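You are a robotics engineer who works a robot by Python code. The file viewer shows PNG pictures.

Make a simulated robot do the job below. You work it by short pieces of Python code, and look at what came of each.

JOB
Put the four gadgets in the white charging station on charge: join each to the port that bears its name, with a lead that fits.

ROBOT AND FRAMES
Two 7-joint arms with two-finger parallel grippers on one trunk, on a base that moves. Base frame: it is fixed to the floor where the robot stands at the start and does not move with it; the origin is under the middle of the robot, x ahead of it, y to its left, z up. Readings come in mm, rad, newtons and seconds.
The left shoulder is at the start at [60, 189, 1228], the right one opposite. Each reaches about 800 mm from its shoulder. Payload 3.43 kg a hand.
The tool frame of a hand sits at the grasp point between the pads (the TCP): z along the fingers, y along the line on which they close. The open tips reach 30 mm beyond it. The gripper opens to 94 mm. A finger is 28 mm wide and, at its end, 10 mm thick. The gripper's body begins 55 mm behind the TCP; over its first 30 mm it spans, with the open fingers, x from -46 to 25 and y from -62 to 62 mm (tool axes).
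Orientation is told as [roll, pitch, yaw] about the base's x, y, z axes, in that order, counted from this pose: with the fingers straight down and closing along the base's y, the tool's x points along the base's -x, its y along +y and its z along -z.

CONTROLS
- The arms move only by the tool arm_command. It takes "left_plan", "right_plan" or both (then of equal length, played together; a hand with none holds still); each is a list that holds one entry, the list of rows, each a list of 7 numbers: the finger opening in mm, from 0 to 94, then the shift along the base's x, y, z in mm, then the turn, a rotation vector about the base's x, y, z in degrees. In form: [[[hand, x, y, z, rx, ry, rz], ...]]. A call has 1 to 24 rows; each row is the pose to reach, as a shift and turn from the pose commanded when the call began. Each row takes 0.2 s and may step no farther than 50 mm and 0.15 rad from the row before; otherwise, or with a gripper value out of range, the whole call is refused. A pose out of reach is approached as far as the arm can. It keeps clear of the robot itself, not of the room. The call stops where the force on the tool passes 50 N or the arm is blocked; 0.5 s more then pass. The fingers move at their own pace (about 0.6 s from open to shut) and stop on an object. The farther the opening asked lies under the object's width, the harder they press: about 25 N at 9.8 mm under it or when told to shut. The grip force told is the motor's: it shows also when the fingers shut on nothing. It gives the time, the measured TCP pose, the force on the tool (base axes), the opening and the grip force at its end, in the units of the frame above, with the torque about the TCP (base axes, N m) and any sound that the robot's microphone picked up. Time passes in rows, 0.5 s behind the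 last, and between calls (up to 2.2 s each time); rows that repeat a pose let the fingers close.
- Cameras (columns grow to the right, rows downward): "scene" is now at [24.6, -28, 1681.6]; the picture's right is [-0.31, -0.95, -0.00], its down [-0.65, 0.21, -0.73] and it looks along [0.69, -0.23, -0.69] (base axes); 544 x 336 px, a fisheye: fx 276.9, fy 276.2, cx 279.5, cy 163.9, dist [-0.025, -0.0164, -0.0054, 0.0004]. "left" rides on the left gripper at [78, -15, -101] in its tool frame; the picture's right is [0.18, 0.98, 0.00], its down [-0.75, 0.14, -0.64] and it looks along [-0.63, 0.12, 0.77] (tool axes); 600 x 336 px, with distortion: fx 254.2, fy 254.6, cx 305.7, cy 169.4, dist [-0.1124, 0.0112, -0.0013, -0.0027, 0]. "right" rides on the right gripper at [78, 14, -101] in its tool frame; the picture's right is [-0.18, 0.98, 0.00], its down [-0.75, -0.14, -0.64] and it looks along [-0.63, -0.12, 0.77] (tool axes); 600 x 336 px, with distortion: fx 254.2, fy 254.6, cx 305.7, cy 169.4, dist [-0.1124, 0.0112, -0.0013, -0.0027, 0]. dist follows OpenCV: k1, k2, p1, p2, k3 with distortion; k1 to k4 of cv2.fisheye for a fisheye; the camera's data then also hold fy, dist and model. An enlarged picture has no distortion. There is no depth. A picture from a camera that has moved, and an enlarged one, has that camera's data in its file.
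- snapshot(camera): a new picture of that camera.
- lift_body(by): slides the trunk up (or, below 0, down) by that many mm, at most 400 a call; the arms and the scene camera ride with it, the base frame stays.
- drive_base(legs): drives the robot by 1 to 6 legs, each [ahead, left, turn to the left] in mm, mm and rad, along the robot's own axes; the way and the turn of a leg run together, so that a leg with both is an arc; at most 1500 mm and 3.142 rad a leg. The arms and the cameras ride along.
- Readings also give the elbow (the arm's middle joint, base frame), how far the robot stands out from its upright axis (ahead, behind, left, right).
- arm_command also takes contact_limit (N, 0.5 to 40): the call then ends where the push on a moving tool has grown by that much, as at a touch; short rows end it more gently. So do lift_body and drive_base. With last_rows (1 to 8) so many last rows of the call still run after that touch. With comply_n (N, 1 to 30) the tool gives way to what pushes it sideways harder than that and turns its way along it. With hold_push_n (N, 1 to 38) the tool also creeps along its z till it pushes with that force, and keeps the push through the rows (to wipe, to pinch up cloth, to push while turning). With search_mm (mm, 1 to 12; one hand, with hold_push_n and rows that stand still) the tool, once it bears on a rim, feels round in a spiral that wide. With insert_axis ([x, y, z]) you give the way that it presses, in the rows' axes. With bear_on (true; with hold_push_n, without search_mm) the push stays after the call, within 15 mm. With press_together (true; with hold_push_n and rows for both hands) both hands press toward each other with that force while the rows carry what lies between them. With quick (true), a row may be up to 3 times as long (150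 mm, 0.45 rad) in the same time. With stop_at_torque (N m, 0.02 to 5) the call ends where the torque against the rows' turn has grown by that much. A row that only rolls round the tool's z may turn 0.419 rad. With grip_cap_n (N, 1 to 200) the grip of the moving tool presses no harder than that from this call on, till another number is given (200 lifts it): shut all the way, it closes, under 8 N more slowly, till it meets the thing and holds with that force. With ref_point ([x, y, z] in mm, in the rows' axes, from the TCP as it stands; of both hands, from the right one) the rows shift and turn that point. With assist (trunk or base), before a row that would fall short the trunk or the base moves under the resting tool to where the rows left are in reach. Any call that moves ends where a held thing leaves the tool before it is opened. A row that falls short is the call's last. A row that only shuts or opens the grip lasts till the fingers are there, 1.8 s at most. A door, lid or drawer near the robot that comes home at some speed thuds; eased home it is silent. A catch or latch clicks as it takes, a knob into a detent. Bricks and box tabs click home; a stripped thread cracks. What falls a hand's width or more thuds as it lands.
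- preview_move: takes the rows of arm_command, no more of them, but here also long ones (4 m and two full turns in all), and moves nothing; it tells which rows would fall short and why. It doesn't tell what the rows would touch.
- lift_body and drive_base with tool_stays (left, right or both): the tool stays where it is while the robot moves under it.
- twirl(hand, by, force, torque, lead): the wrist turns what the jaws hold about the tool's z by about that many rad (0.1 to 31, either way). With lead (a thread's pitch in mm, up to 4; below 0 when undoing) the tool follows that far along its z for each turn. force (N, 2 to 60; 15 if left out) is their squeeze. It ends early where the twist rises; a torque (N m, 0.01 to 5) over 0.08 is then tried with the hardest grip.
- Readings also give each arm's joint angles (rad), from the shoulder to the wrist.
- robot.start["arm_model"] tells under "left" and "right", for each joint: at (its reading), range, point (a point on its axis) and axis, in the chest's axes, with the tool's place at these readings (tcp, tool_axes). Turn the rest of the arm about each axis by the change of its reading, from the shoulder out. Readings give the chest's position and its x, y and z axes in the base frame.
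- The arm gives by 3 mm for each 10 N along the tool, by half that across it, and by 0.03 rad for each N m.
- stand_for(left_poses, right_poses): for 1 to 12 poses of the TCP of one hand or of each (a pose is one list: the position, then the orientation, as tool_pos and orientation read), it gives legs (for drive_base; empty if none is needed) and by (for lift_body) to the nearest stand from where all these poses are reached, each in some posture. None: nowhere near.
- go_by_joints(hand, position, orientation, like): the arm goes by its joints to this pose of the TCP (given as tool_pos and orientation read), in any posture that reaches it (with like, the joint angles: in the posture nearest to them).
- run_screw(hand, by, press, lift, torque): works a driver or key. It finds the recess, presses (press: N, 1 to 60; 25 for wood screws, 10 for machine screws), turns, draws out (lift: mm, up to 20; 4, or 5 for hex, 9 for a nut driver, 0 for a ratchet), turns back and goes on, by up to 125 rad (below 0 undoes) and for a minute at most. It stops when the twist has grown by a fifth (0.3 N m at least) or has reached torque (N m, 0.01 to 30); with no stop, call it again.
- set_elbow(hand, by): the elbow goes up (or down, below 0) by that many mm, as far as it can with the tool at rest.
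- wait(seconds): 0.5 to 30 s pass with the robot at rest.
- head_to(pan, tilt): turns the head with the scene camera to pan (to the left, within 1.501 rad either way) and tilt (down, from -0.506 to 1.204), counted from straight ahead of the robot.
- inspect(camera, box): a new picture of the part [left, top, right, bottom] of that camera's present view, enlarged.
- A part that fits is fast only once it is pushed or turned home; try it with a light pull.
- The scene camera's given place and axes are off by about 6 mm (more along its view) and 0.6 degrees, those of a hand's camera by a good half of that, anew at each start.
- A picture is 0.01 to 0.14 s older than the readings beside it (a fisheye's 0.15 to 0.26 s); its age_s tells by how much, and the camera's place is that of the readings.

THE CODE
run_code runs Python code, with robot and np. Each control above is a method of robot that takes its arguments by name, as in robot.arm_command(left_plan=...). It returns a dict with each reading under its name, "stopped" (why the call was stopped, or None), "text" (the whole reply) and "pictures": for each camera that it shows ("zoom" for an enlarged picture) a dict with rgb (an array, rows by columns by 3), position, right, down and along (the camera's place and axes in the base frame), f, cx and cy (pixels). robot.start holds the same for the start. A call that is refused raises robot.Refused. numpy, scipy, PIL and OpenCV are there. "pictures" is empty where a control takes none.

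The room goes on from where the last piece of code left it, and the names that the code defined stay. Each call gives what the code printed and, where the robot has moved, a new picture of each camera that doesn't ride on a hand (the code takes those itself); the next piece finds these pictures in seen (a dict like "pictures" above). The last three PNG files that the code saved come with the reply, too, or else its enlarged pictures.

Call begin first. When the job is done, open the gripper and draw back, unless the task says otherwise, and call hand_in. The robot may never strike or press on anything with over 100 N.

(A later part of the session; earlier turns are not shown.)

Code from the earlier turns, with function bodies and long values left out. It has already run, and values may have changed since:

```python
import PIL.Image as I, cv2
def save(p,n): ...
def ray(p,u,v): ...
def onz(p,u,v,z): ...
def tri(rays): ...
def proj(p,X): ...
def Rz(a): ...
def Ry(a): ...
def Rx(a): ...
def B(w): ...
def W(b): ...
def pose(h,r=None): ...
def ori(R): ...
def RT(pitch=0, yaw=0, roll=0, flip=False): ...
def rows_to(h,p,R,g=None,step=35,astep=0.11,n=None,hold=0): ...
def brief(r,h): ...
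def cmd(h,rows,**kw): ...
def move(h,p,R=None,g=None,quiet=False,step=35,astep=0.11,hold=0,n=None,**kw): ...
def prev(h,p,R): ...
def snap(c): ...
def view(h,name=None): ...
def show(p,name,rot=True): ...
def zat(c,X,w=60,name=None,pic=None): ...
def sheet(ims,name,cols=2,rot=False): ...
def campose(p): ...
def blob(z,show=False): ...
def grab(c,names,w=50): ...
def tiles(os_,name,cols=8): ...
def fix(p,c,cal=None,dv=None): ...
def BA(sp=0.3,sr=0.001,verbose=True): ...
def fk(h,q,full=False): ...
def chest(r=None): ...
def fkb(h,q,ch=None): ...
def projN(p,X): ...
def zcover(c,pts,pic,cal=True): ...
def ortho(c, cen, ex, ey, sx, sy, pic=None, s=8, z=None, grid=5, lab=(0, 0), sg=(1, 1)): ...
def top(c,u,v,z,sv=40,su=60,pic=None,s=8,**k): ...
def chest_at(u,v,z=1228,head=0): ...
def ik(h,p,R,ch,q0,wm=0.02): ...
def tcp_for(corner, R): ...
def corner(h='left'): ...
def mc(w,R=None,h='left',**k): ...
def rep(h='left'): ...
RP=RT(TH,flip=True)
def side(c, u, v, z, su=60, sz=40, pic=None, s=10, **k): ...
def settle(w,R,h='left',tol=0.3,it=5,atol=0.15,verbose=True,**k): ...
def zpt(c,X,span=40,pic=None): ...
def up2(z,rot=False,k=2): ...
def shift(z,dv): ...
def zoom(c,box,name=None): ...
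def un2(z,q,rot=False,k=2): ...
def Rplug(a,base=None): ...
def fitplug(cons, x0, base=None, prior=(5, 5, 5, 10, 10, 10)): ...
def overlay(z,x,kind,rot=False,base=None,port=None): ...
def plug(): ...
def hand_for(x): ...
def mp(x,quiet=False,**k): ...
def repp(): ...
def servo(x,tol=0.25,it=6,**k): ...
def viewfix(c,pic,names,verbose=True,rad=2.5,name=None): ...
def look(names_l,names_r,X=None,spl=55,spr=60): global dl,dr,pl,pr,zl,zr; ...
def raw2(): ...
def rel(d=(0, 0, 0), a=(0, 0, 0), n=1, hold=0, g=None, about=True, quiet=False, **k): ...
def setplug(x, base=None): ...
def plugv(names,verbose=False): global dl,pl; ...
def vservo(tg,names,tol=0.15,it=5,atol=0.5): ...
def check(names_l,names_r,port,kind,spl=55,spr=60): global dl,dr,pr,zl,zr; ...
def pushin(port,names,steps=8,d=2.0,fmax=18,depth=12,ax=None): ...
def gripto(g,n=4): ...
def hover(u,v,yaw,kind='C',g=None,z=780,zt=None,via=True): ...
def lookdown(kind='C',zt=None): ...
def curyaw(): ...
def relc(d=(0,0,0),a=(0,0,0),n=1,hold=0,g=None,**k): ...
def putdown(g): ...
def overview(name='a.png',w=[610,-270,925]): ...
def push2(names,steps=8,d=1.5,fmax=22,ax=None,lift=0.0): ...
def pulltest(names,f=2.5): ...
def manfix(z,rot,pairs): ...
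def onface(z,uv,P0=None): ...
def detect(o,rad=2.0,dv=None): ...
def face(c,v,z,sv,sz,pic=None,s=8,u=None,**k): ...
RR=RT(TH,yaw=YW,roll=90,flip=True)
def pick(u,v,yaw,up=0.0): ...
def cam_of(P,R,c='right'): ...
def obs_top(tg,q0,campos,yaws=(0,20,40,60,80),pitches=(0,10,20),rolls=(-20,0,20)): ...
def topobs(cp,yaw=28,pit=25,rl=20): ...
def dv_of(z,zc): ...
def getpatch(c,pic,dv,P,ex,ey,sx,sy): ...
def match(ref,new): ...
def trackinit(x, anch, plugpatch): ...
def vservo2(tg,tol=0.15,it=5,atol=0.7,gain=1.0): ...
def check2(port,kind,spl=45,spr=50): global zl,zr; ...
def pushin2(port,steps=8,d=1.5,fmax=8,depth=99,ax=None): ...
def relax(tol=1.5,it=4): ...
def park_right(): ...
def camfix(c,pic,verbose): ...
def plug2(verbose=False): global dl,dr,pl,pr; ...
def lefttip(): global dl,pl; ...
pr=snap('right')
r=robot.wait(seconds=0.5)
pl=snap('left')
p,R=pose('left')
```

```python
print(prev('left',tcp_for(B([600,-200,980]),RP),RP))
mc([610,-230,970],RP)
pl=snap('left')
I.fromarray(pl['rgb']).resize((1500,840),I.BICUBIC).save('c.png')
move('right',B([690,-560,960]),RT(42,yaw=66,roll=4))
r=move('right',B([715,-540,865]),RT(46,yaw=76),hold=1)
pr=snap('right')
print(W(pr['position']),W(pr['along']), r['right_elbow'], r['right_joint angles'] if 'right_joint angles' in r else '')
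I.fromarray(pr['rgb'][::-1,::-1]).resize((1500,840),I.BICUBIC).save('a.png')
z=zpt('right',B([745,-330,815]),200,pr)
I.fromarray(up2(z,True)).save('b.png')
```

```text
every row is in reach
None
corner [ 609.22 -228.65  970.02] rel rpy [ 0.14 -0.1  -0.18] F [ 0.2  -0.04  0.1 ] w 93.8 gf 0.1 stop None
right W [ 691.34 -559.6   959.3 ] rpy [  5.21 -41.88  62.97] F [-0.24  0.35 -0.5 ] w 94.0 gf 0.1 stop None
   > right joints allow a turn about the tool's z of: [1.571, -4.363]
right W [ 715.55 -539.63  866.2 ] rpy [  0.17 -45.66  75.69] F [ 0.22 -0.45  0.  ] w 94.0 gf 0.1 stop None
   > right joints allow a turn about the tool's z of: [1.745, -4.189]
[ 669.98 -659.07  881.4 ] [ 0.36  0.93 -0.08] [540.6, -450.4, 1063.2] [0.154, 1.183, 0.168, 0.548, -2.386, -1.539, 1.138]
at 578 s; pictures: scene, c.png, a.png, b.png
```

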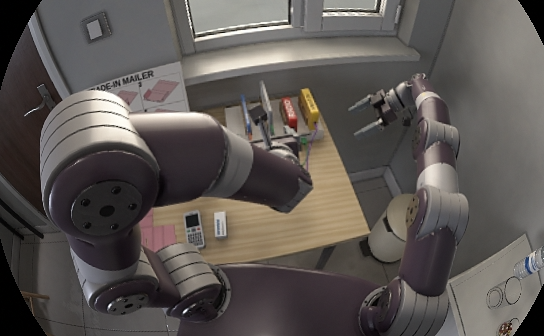

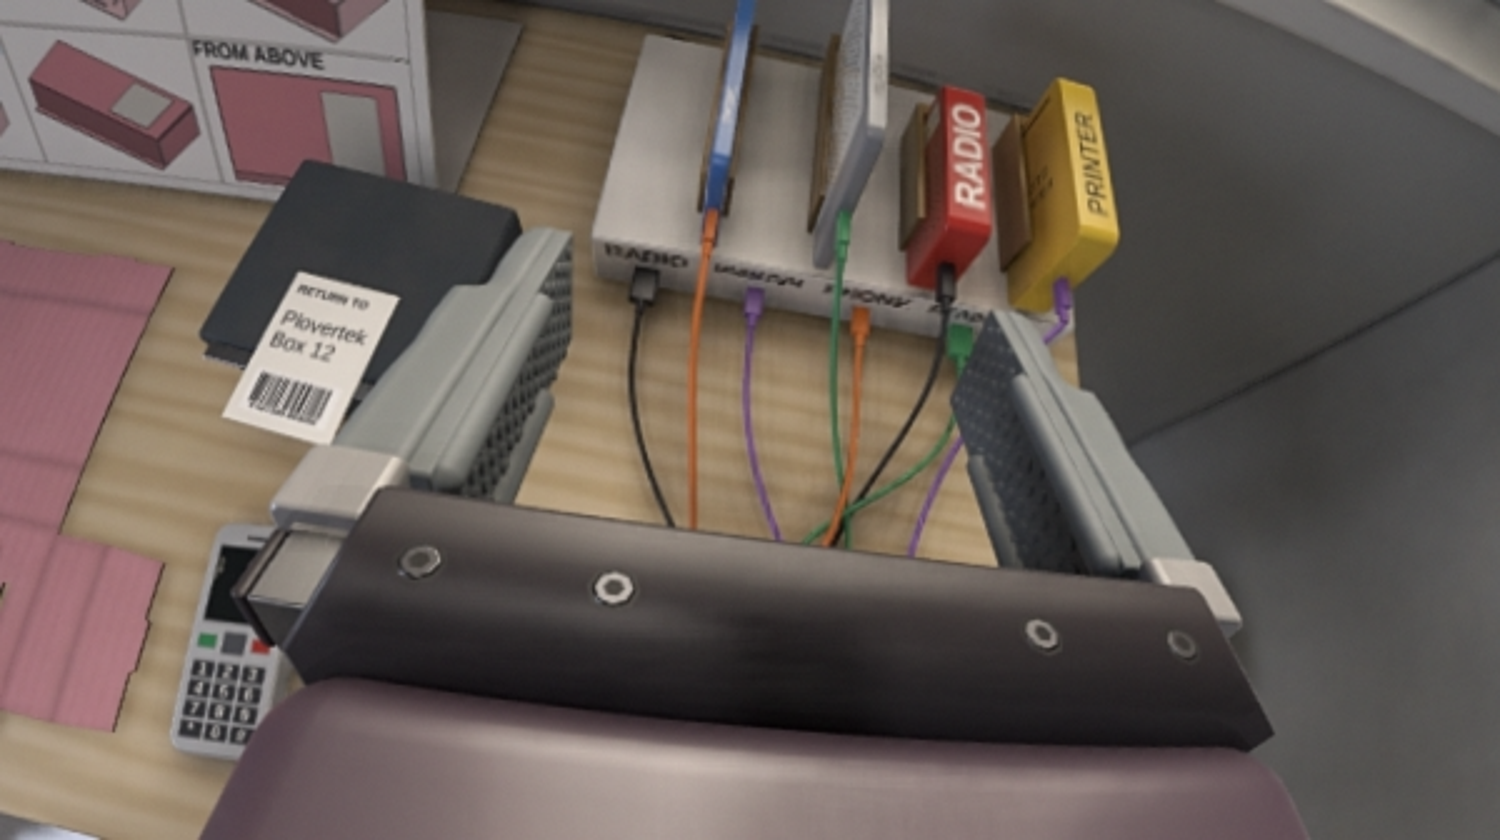

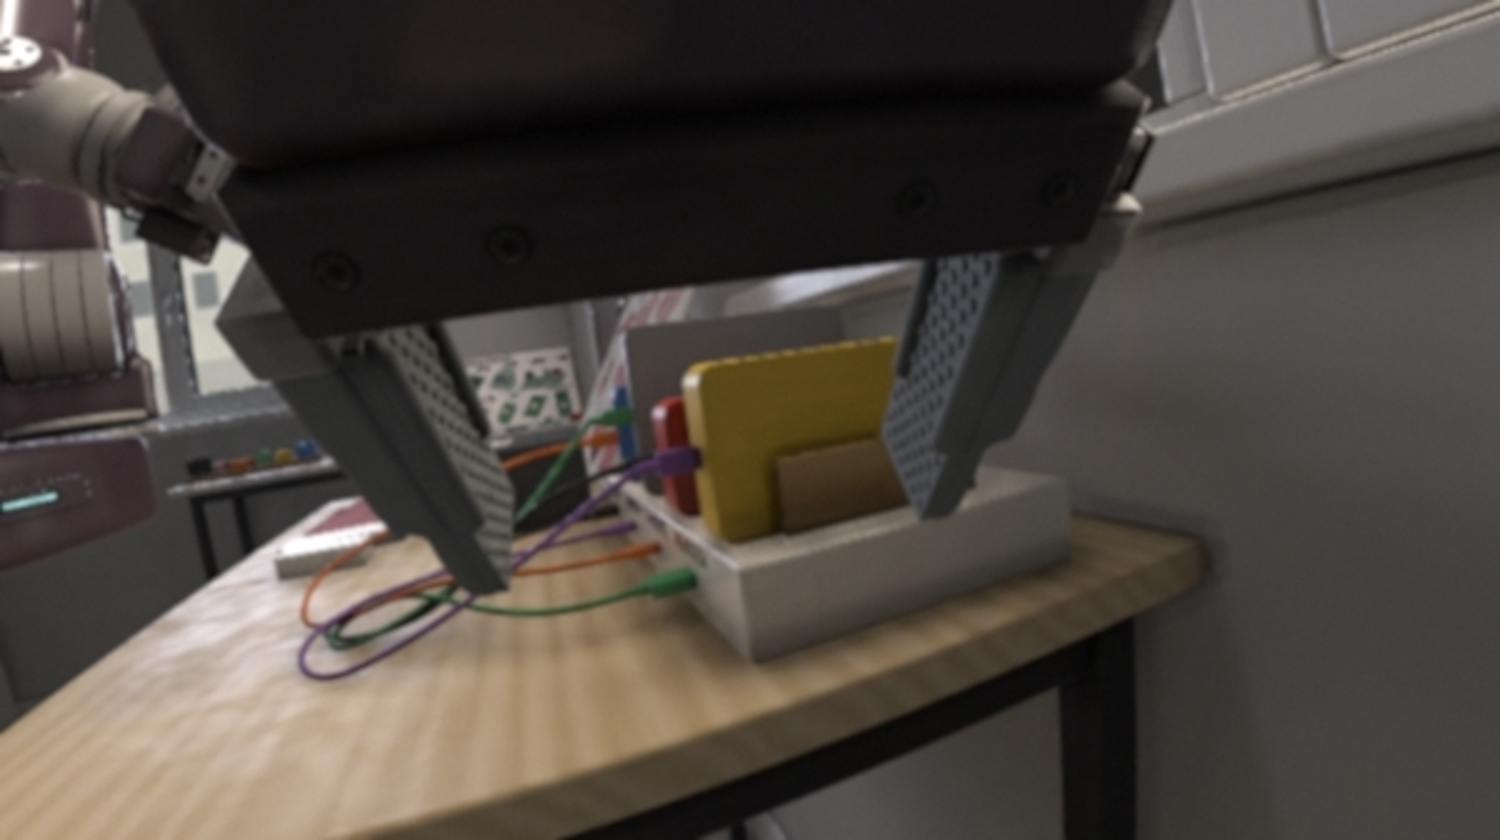

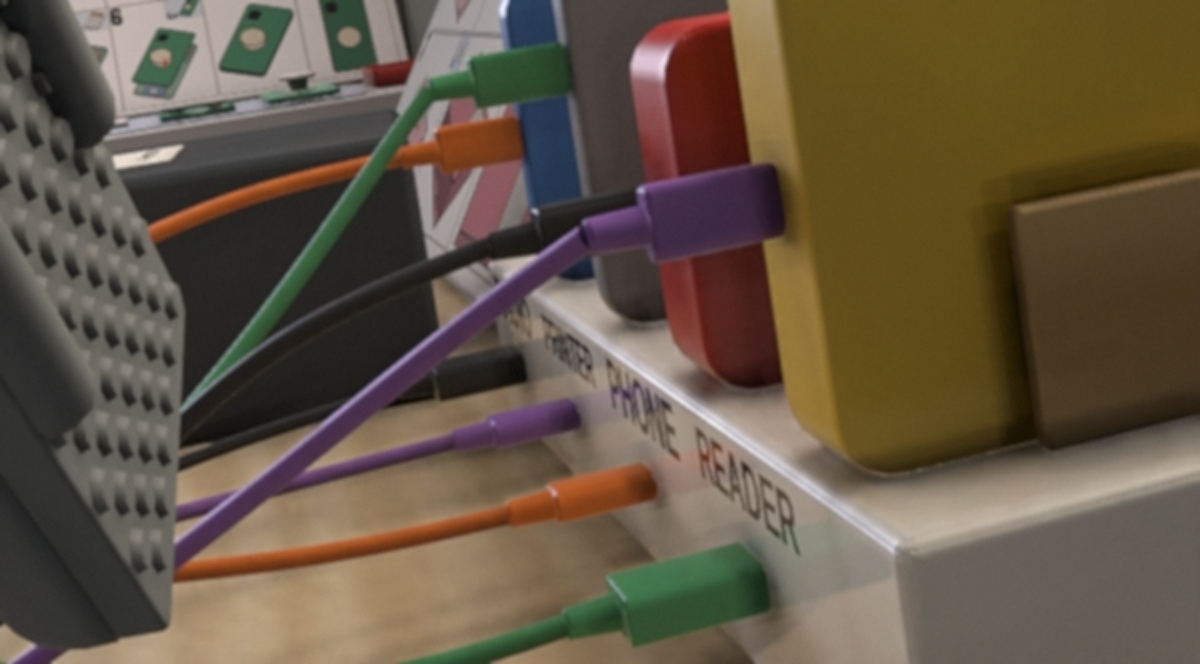

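```python
r=move('right',B([755,-535,915]),RT(52,yaw=86),hold=1,contact_limit=8)
robot.wait(seconds=0.5)
pr=snap('right')
print(W(pr['position']),W(pr['along']))
z=zpt('right',B([748,-345,848]),120,pr)
I.fromarray(up2(z,True)).save('a.png')
z=zpt('right',B([748,-310,790]),150,pr)
I.fromarray(up2(z,True)).save('b.png')
```

```text
right W [ 725.46 -538.85  879.4 ] rpy [  0.34 -47.61  78.32] F [-0.18 -0.98 -0.2 ] w 94.0 gf 0.1 stop None
   > right hand out of reach, approached as far as the arm can: row 1 (row 1: the arm is stretched; short by 15.0 mm and 0.052 rad)
   > right joints allow a turn about the tool's z of: [1.745, -4.189]
[ 686.33 -660.31  890.9 ] [ 0.31  0.95 -0.05]
at 580 s; pictures: scene, a.png, b.png
```

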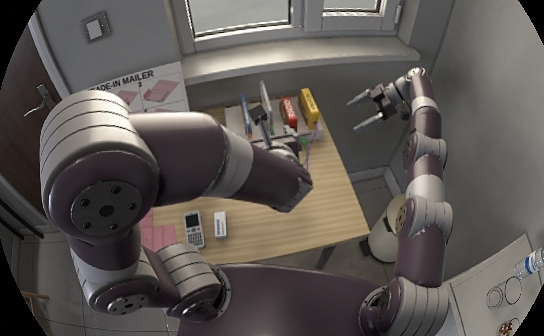

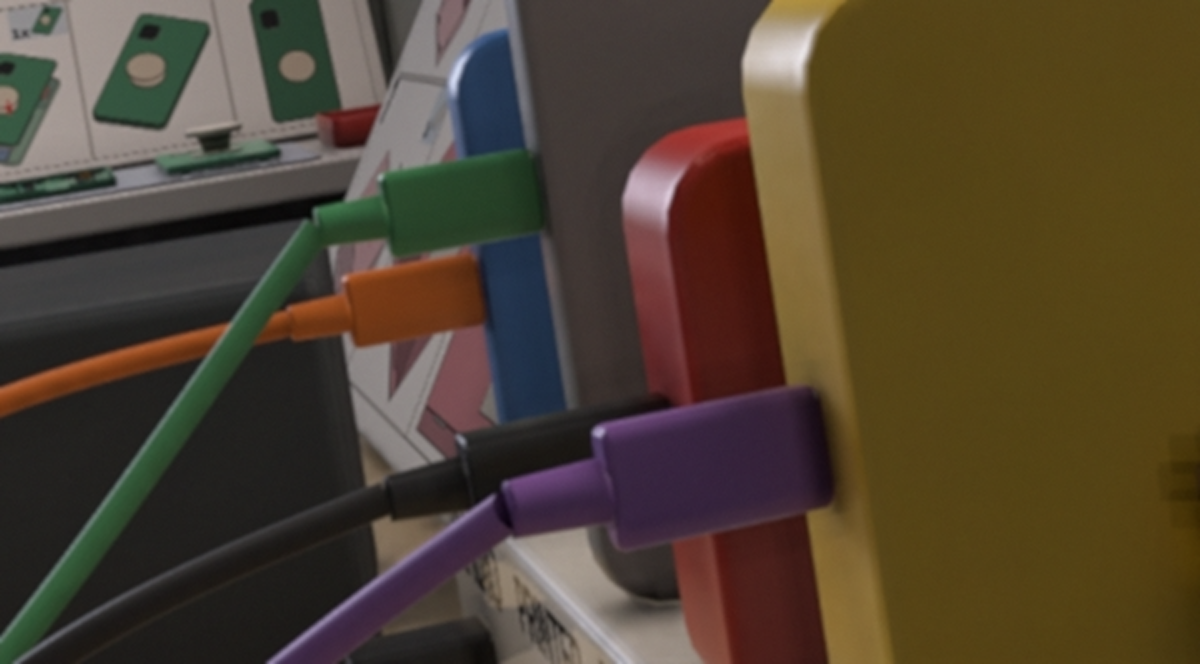

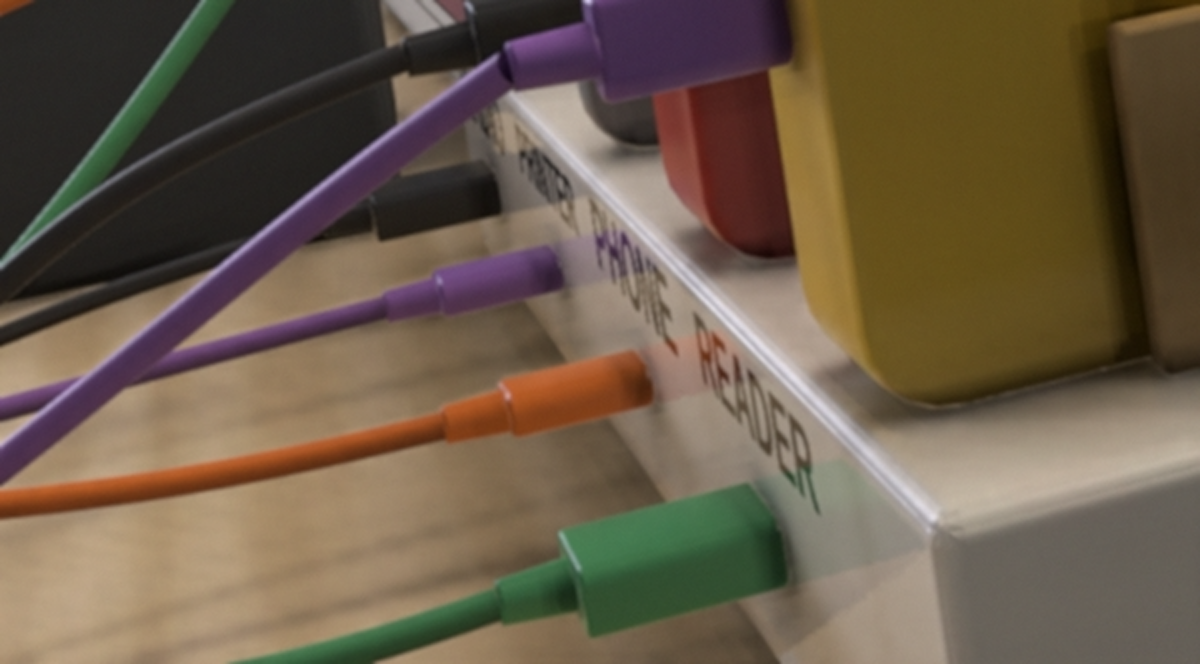

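```python
move('right',B([680,-560,980]),RT(40,yaw=62,roll=4))
print(prev('right',B([600,-570,1060]),RT(35,yaw=35,roll=5)))
move('right',B([600,-570,1060]),RT(35,yaw=35,roll=5))
# close look at the names on the two thin gadgets before leaving
pl=snap('left')
z1=zpt('left',B([800,-250,900]),190,pl); I.fromarray(up2(z1)).save('c.png')
P=B([560,60,1060]); print(prev('left',P,RP))
```

```text
right W [ 679.28 -560.39  978.3 ] rpy [  5.27 -39.53  58.38] F [0.41 0.02 0.3 ] w 94.0 gf 0.0 stop None
   > right joints allow a turn about the tool's z of: [1.571, -4.363]
every row is in reach
None
right W [ 600.49 -568.15 1060.4 ] rpy [  5.9  -35.01  31.86] F [ 0.37 -0.17 -0.5 ] w 94.0 gf 0.0 stop None
   > right joints allow a turn about the tool's z of: [1.222, -4.712]
left hand would fall short: row 2, 3, 4, 5, 6 (row 2: joint 2, 4 at its end (1 is at the shoulder); short by 46.0 mm and 0.0 rad; the last pose is in reach with the trunk moved by 200.0 mm; with assist the robot looks for a place from which the rows are in reach)
None
at 583 s; pictures: scene, c.png
```

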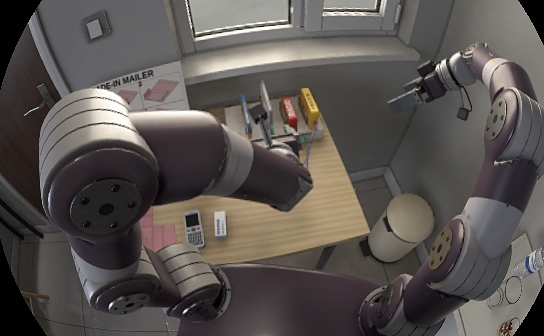

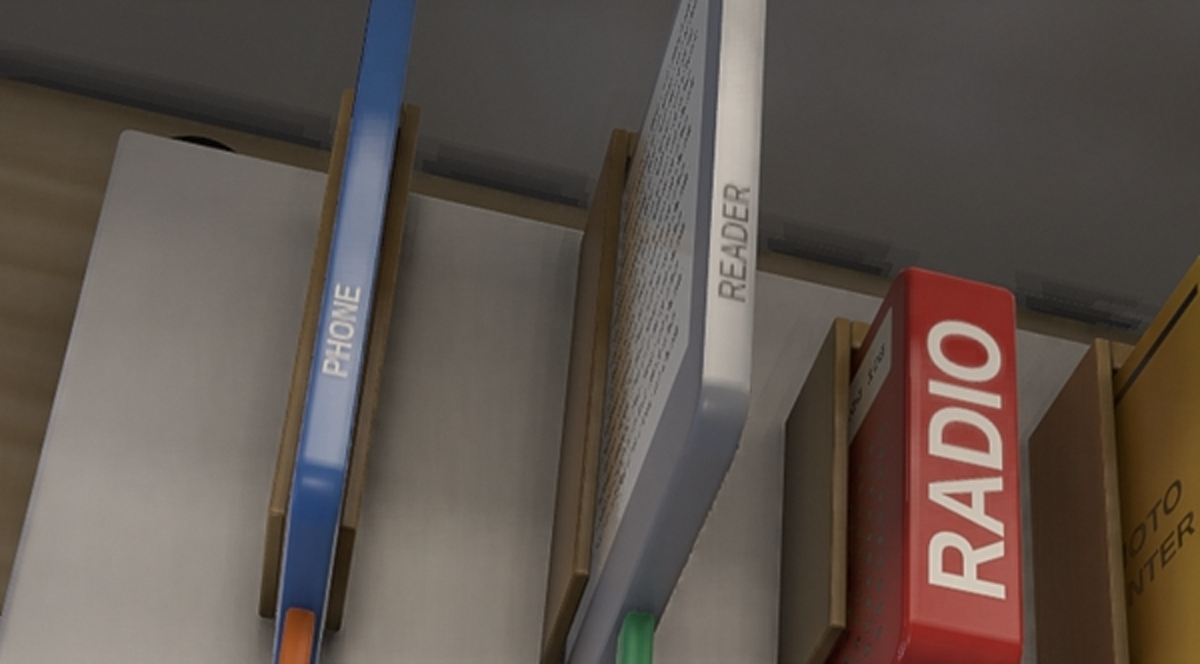

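```python
r=robot.lift_body(by=150); print(r['stopped'], r['left_tool_pos'], r['right_tool_pos'], r['chest position'] if 'chest position' in r else '')
for w,R in [([620,60,1100],RP),([640,80,1100],RT(50,flip=True)),([660,100,1080],RT(50,yaw=-20,flip=True)),([620,100,1100],RT(45,yaw=-30,flip=True))]:
    prev('left',B(w),R)
print(pose('left'))
```

```text
None [624.0, -115.6, 1143.8] [695.2, -448.5, 1209.0] [230.1, -149.5, 1150.8]
left hand would fall short: row 2, 3, 4, 5, 6 (row 2: joint 2, 4 at its end (1 is at the shoulder); short by 42.0 mm and 0.0 rad; the last pose is in reach with the trunk moved by -50.0 mm; with assist the robot looks for a place from which the rows are in reach)
left hand would fall short: row 2, 3, 4, 5, 6 (row 2: joint 2, 4 at its end (1 is at the shoulder); short by 43.0 mm and 0.017 rad; another posture of the arm reaches the last pose; with assist the robot looks for a place from which the rows are in reach)
left hand would fall short: row 2, 3, 4, 5, 6 (row 2: joint 2, 4 at its end (1 is at the shoulder); short by 57.0 mm and 0.07 rad; another posture of the arm reaches the last pose; with assist the robot looks for a place from which the rows are in reach)
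left hand would fall short: row 1, 2, 3, 4, 5, 6 (row 1: joint 2, 4 at its end (1 is at the shoulder); short by 8.0 mm and 0.017 rad; another posture of the arm reaches the last pose; with assist the robot looks for a place from which the rows are in reach)
(array([ 623.2, -115.4,  993.9]), array([[ 0.49,  0.19,  0.85],
       [ 0.09, -0.98,  0.16],
       [ 0.87, -0.  , -0.49]]))
at 586 s; pictures: scene
```

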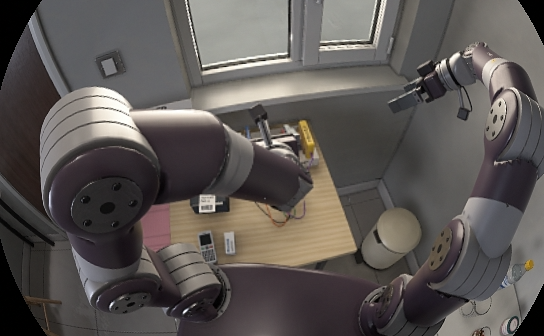

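```python
r=robot.wait(seconds=3)
print(r['left_gripper_width'],r['right_gripper_width'],r['left_wrist_force'],r['right_wrist_force'])
pl=robot.snapshot(camera='left')['pictures']['left']
I.fromarray(pl['rgb']).resize((1500,840),I.BICUBIC).save('a.png')
s0=robot.start['pictures']['scene']
I.fromarray(s0['rgb']).resize((1360,840),I.BICUBIC).save('b.png')
z=zpt('left',B([730,-290,810]),380,pl); I.fromarray(up2(z)).save('c.png')
```

```text
93.8 94.0 [-0.8, 0.3, -0.8] [-0.1, -0.1, 0.3]
at 589 s; pictures: scene, a.png, b.png, c.png
```

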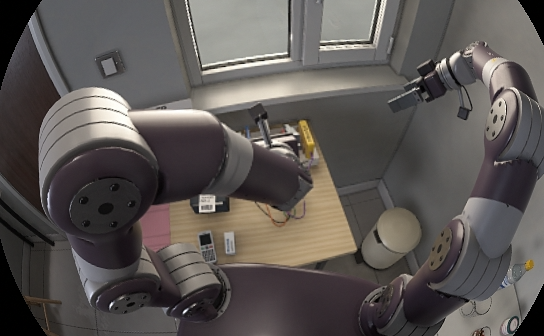

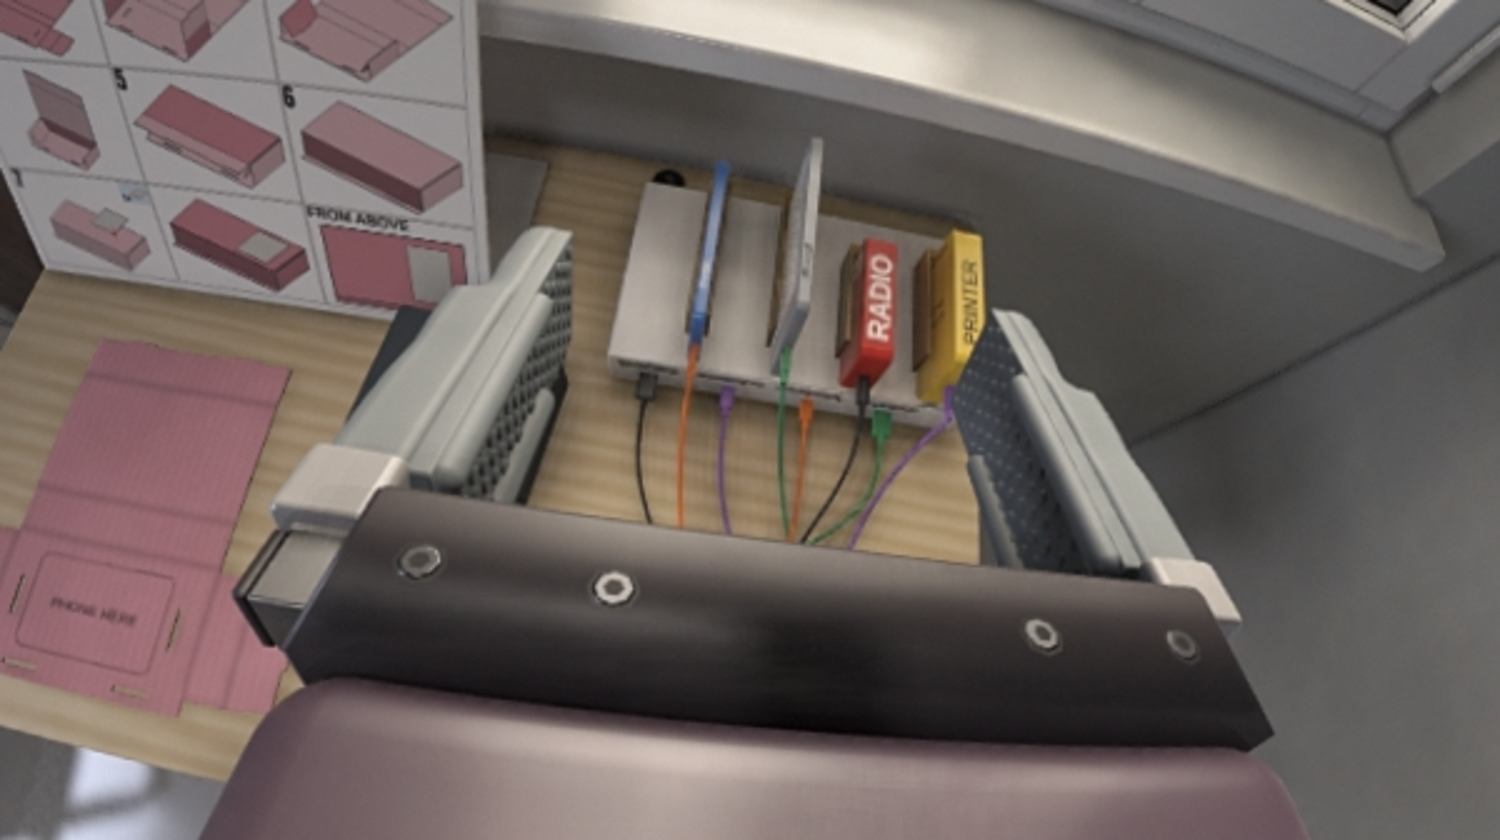

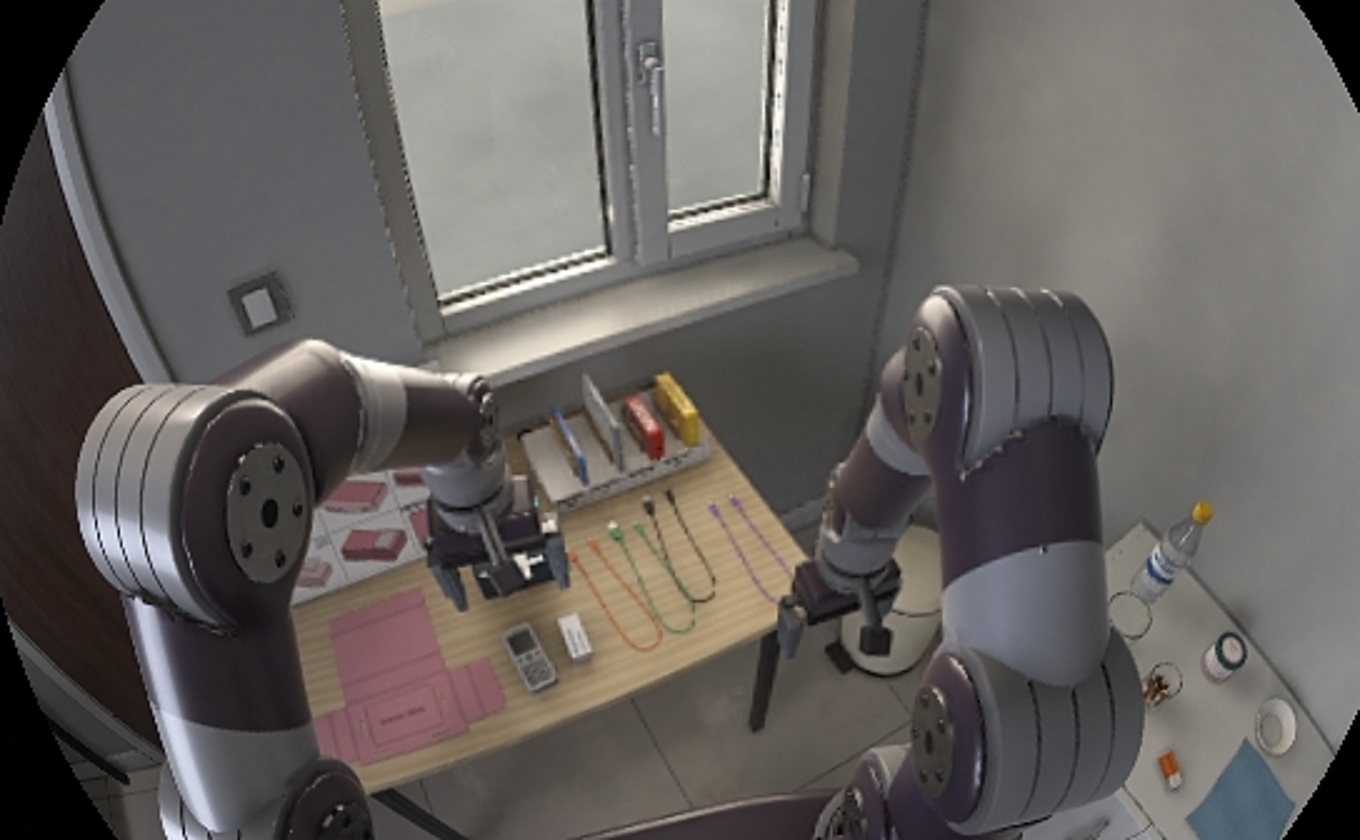

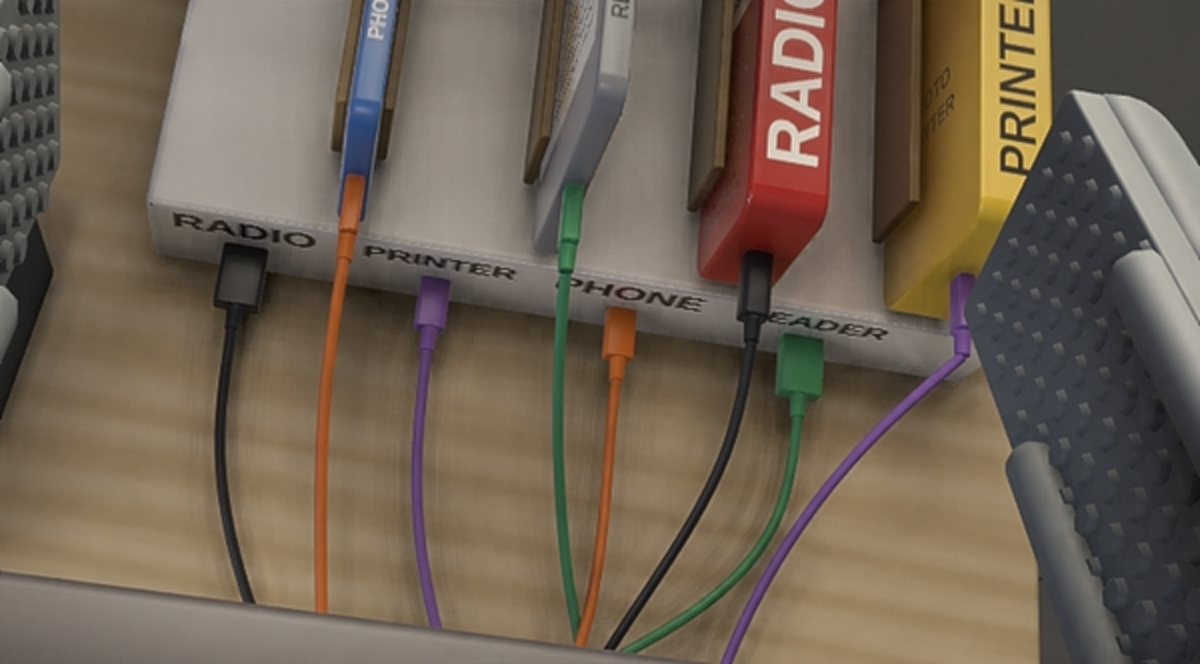

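Request:
hand_in()

```text
Handed in.
```

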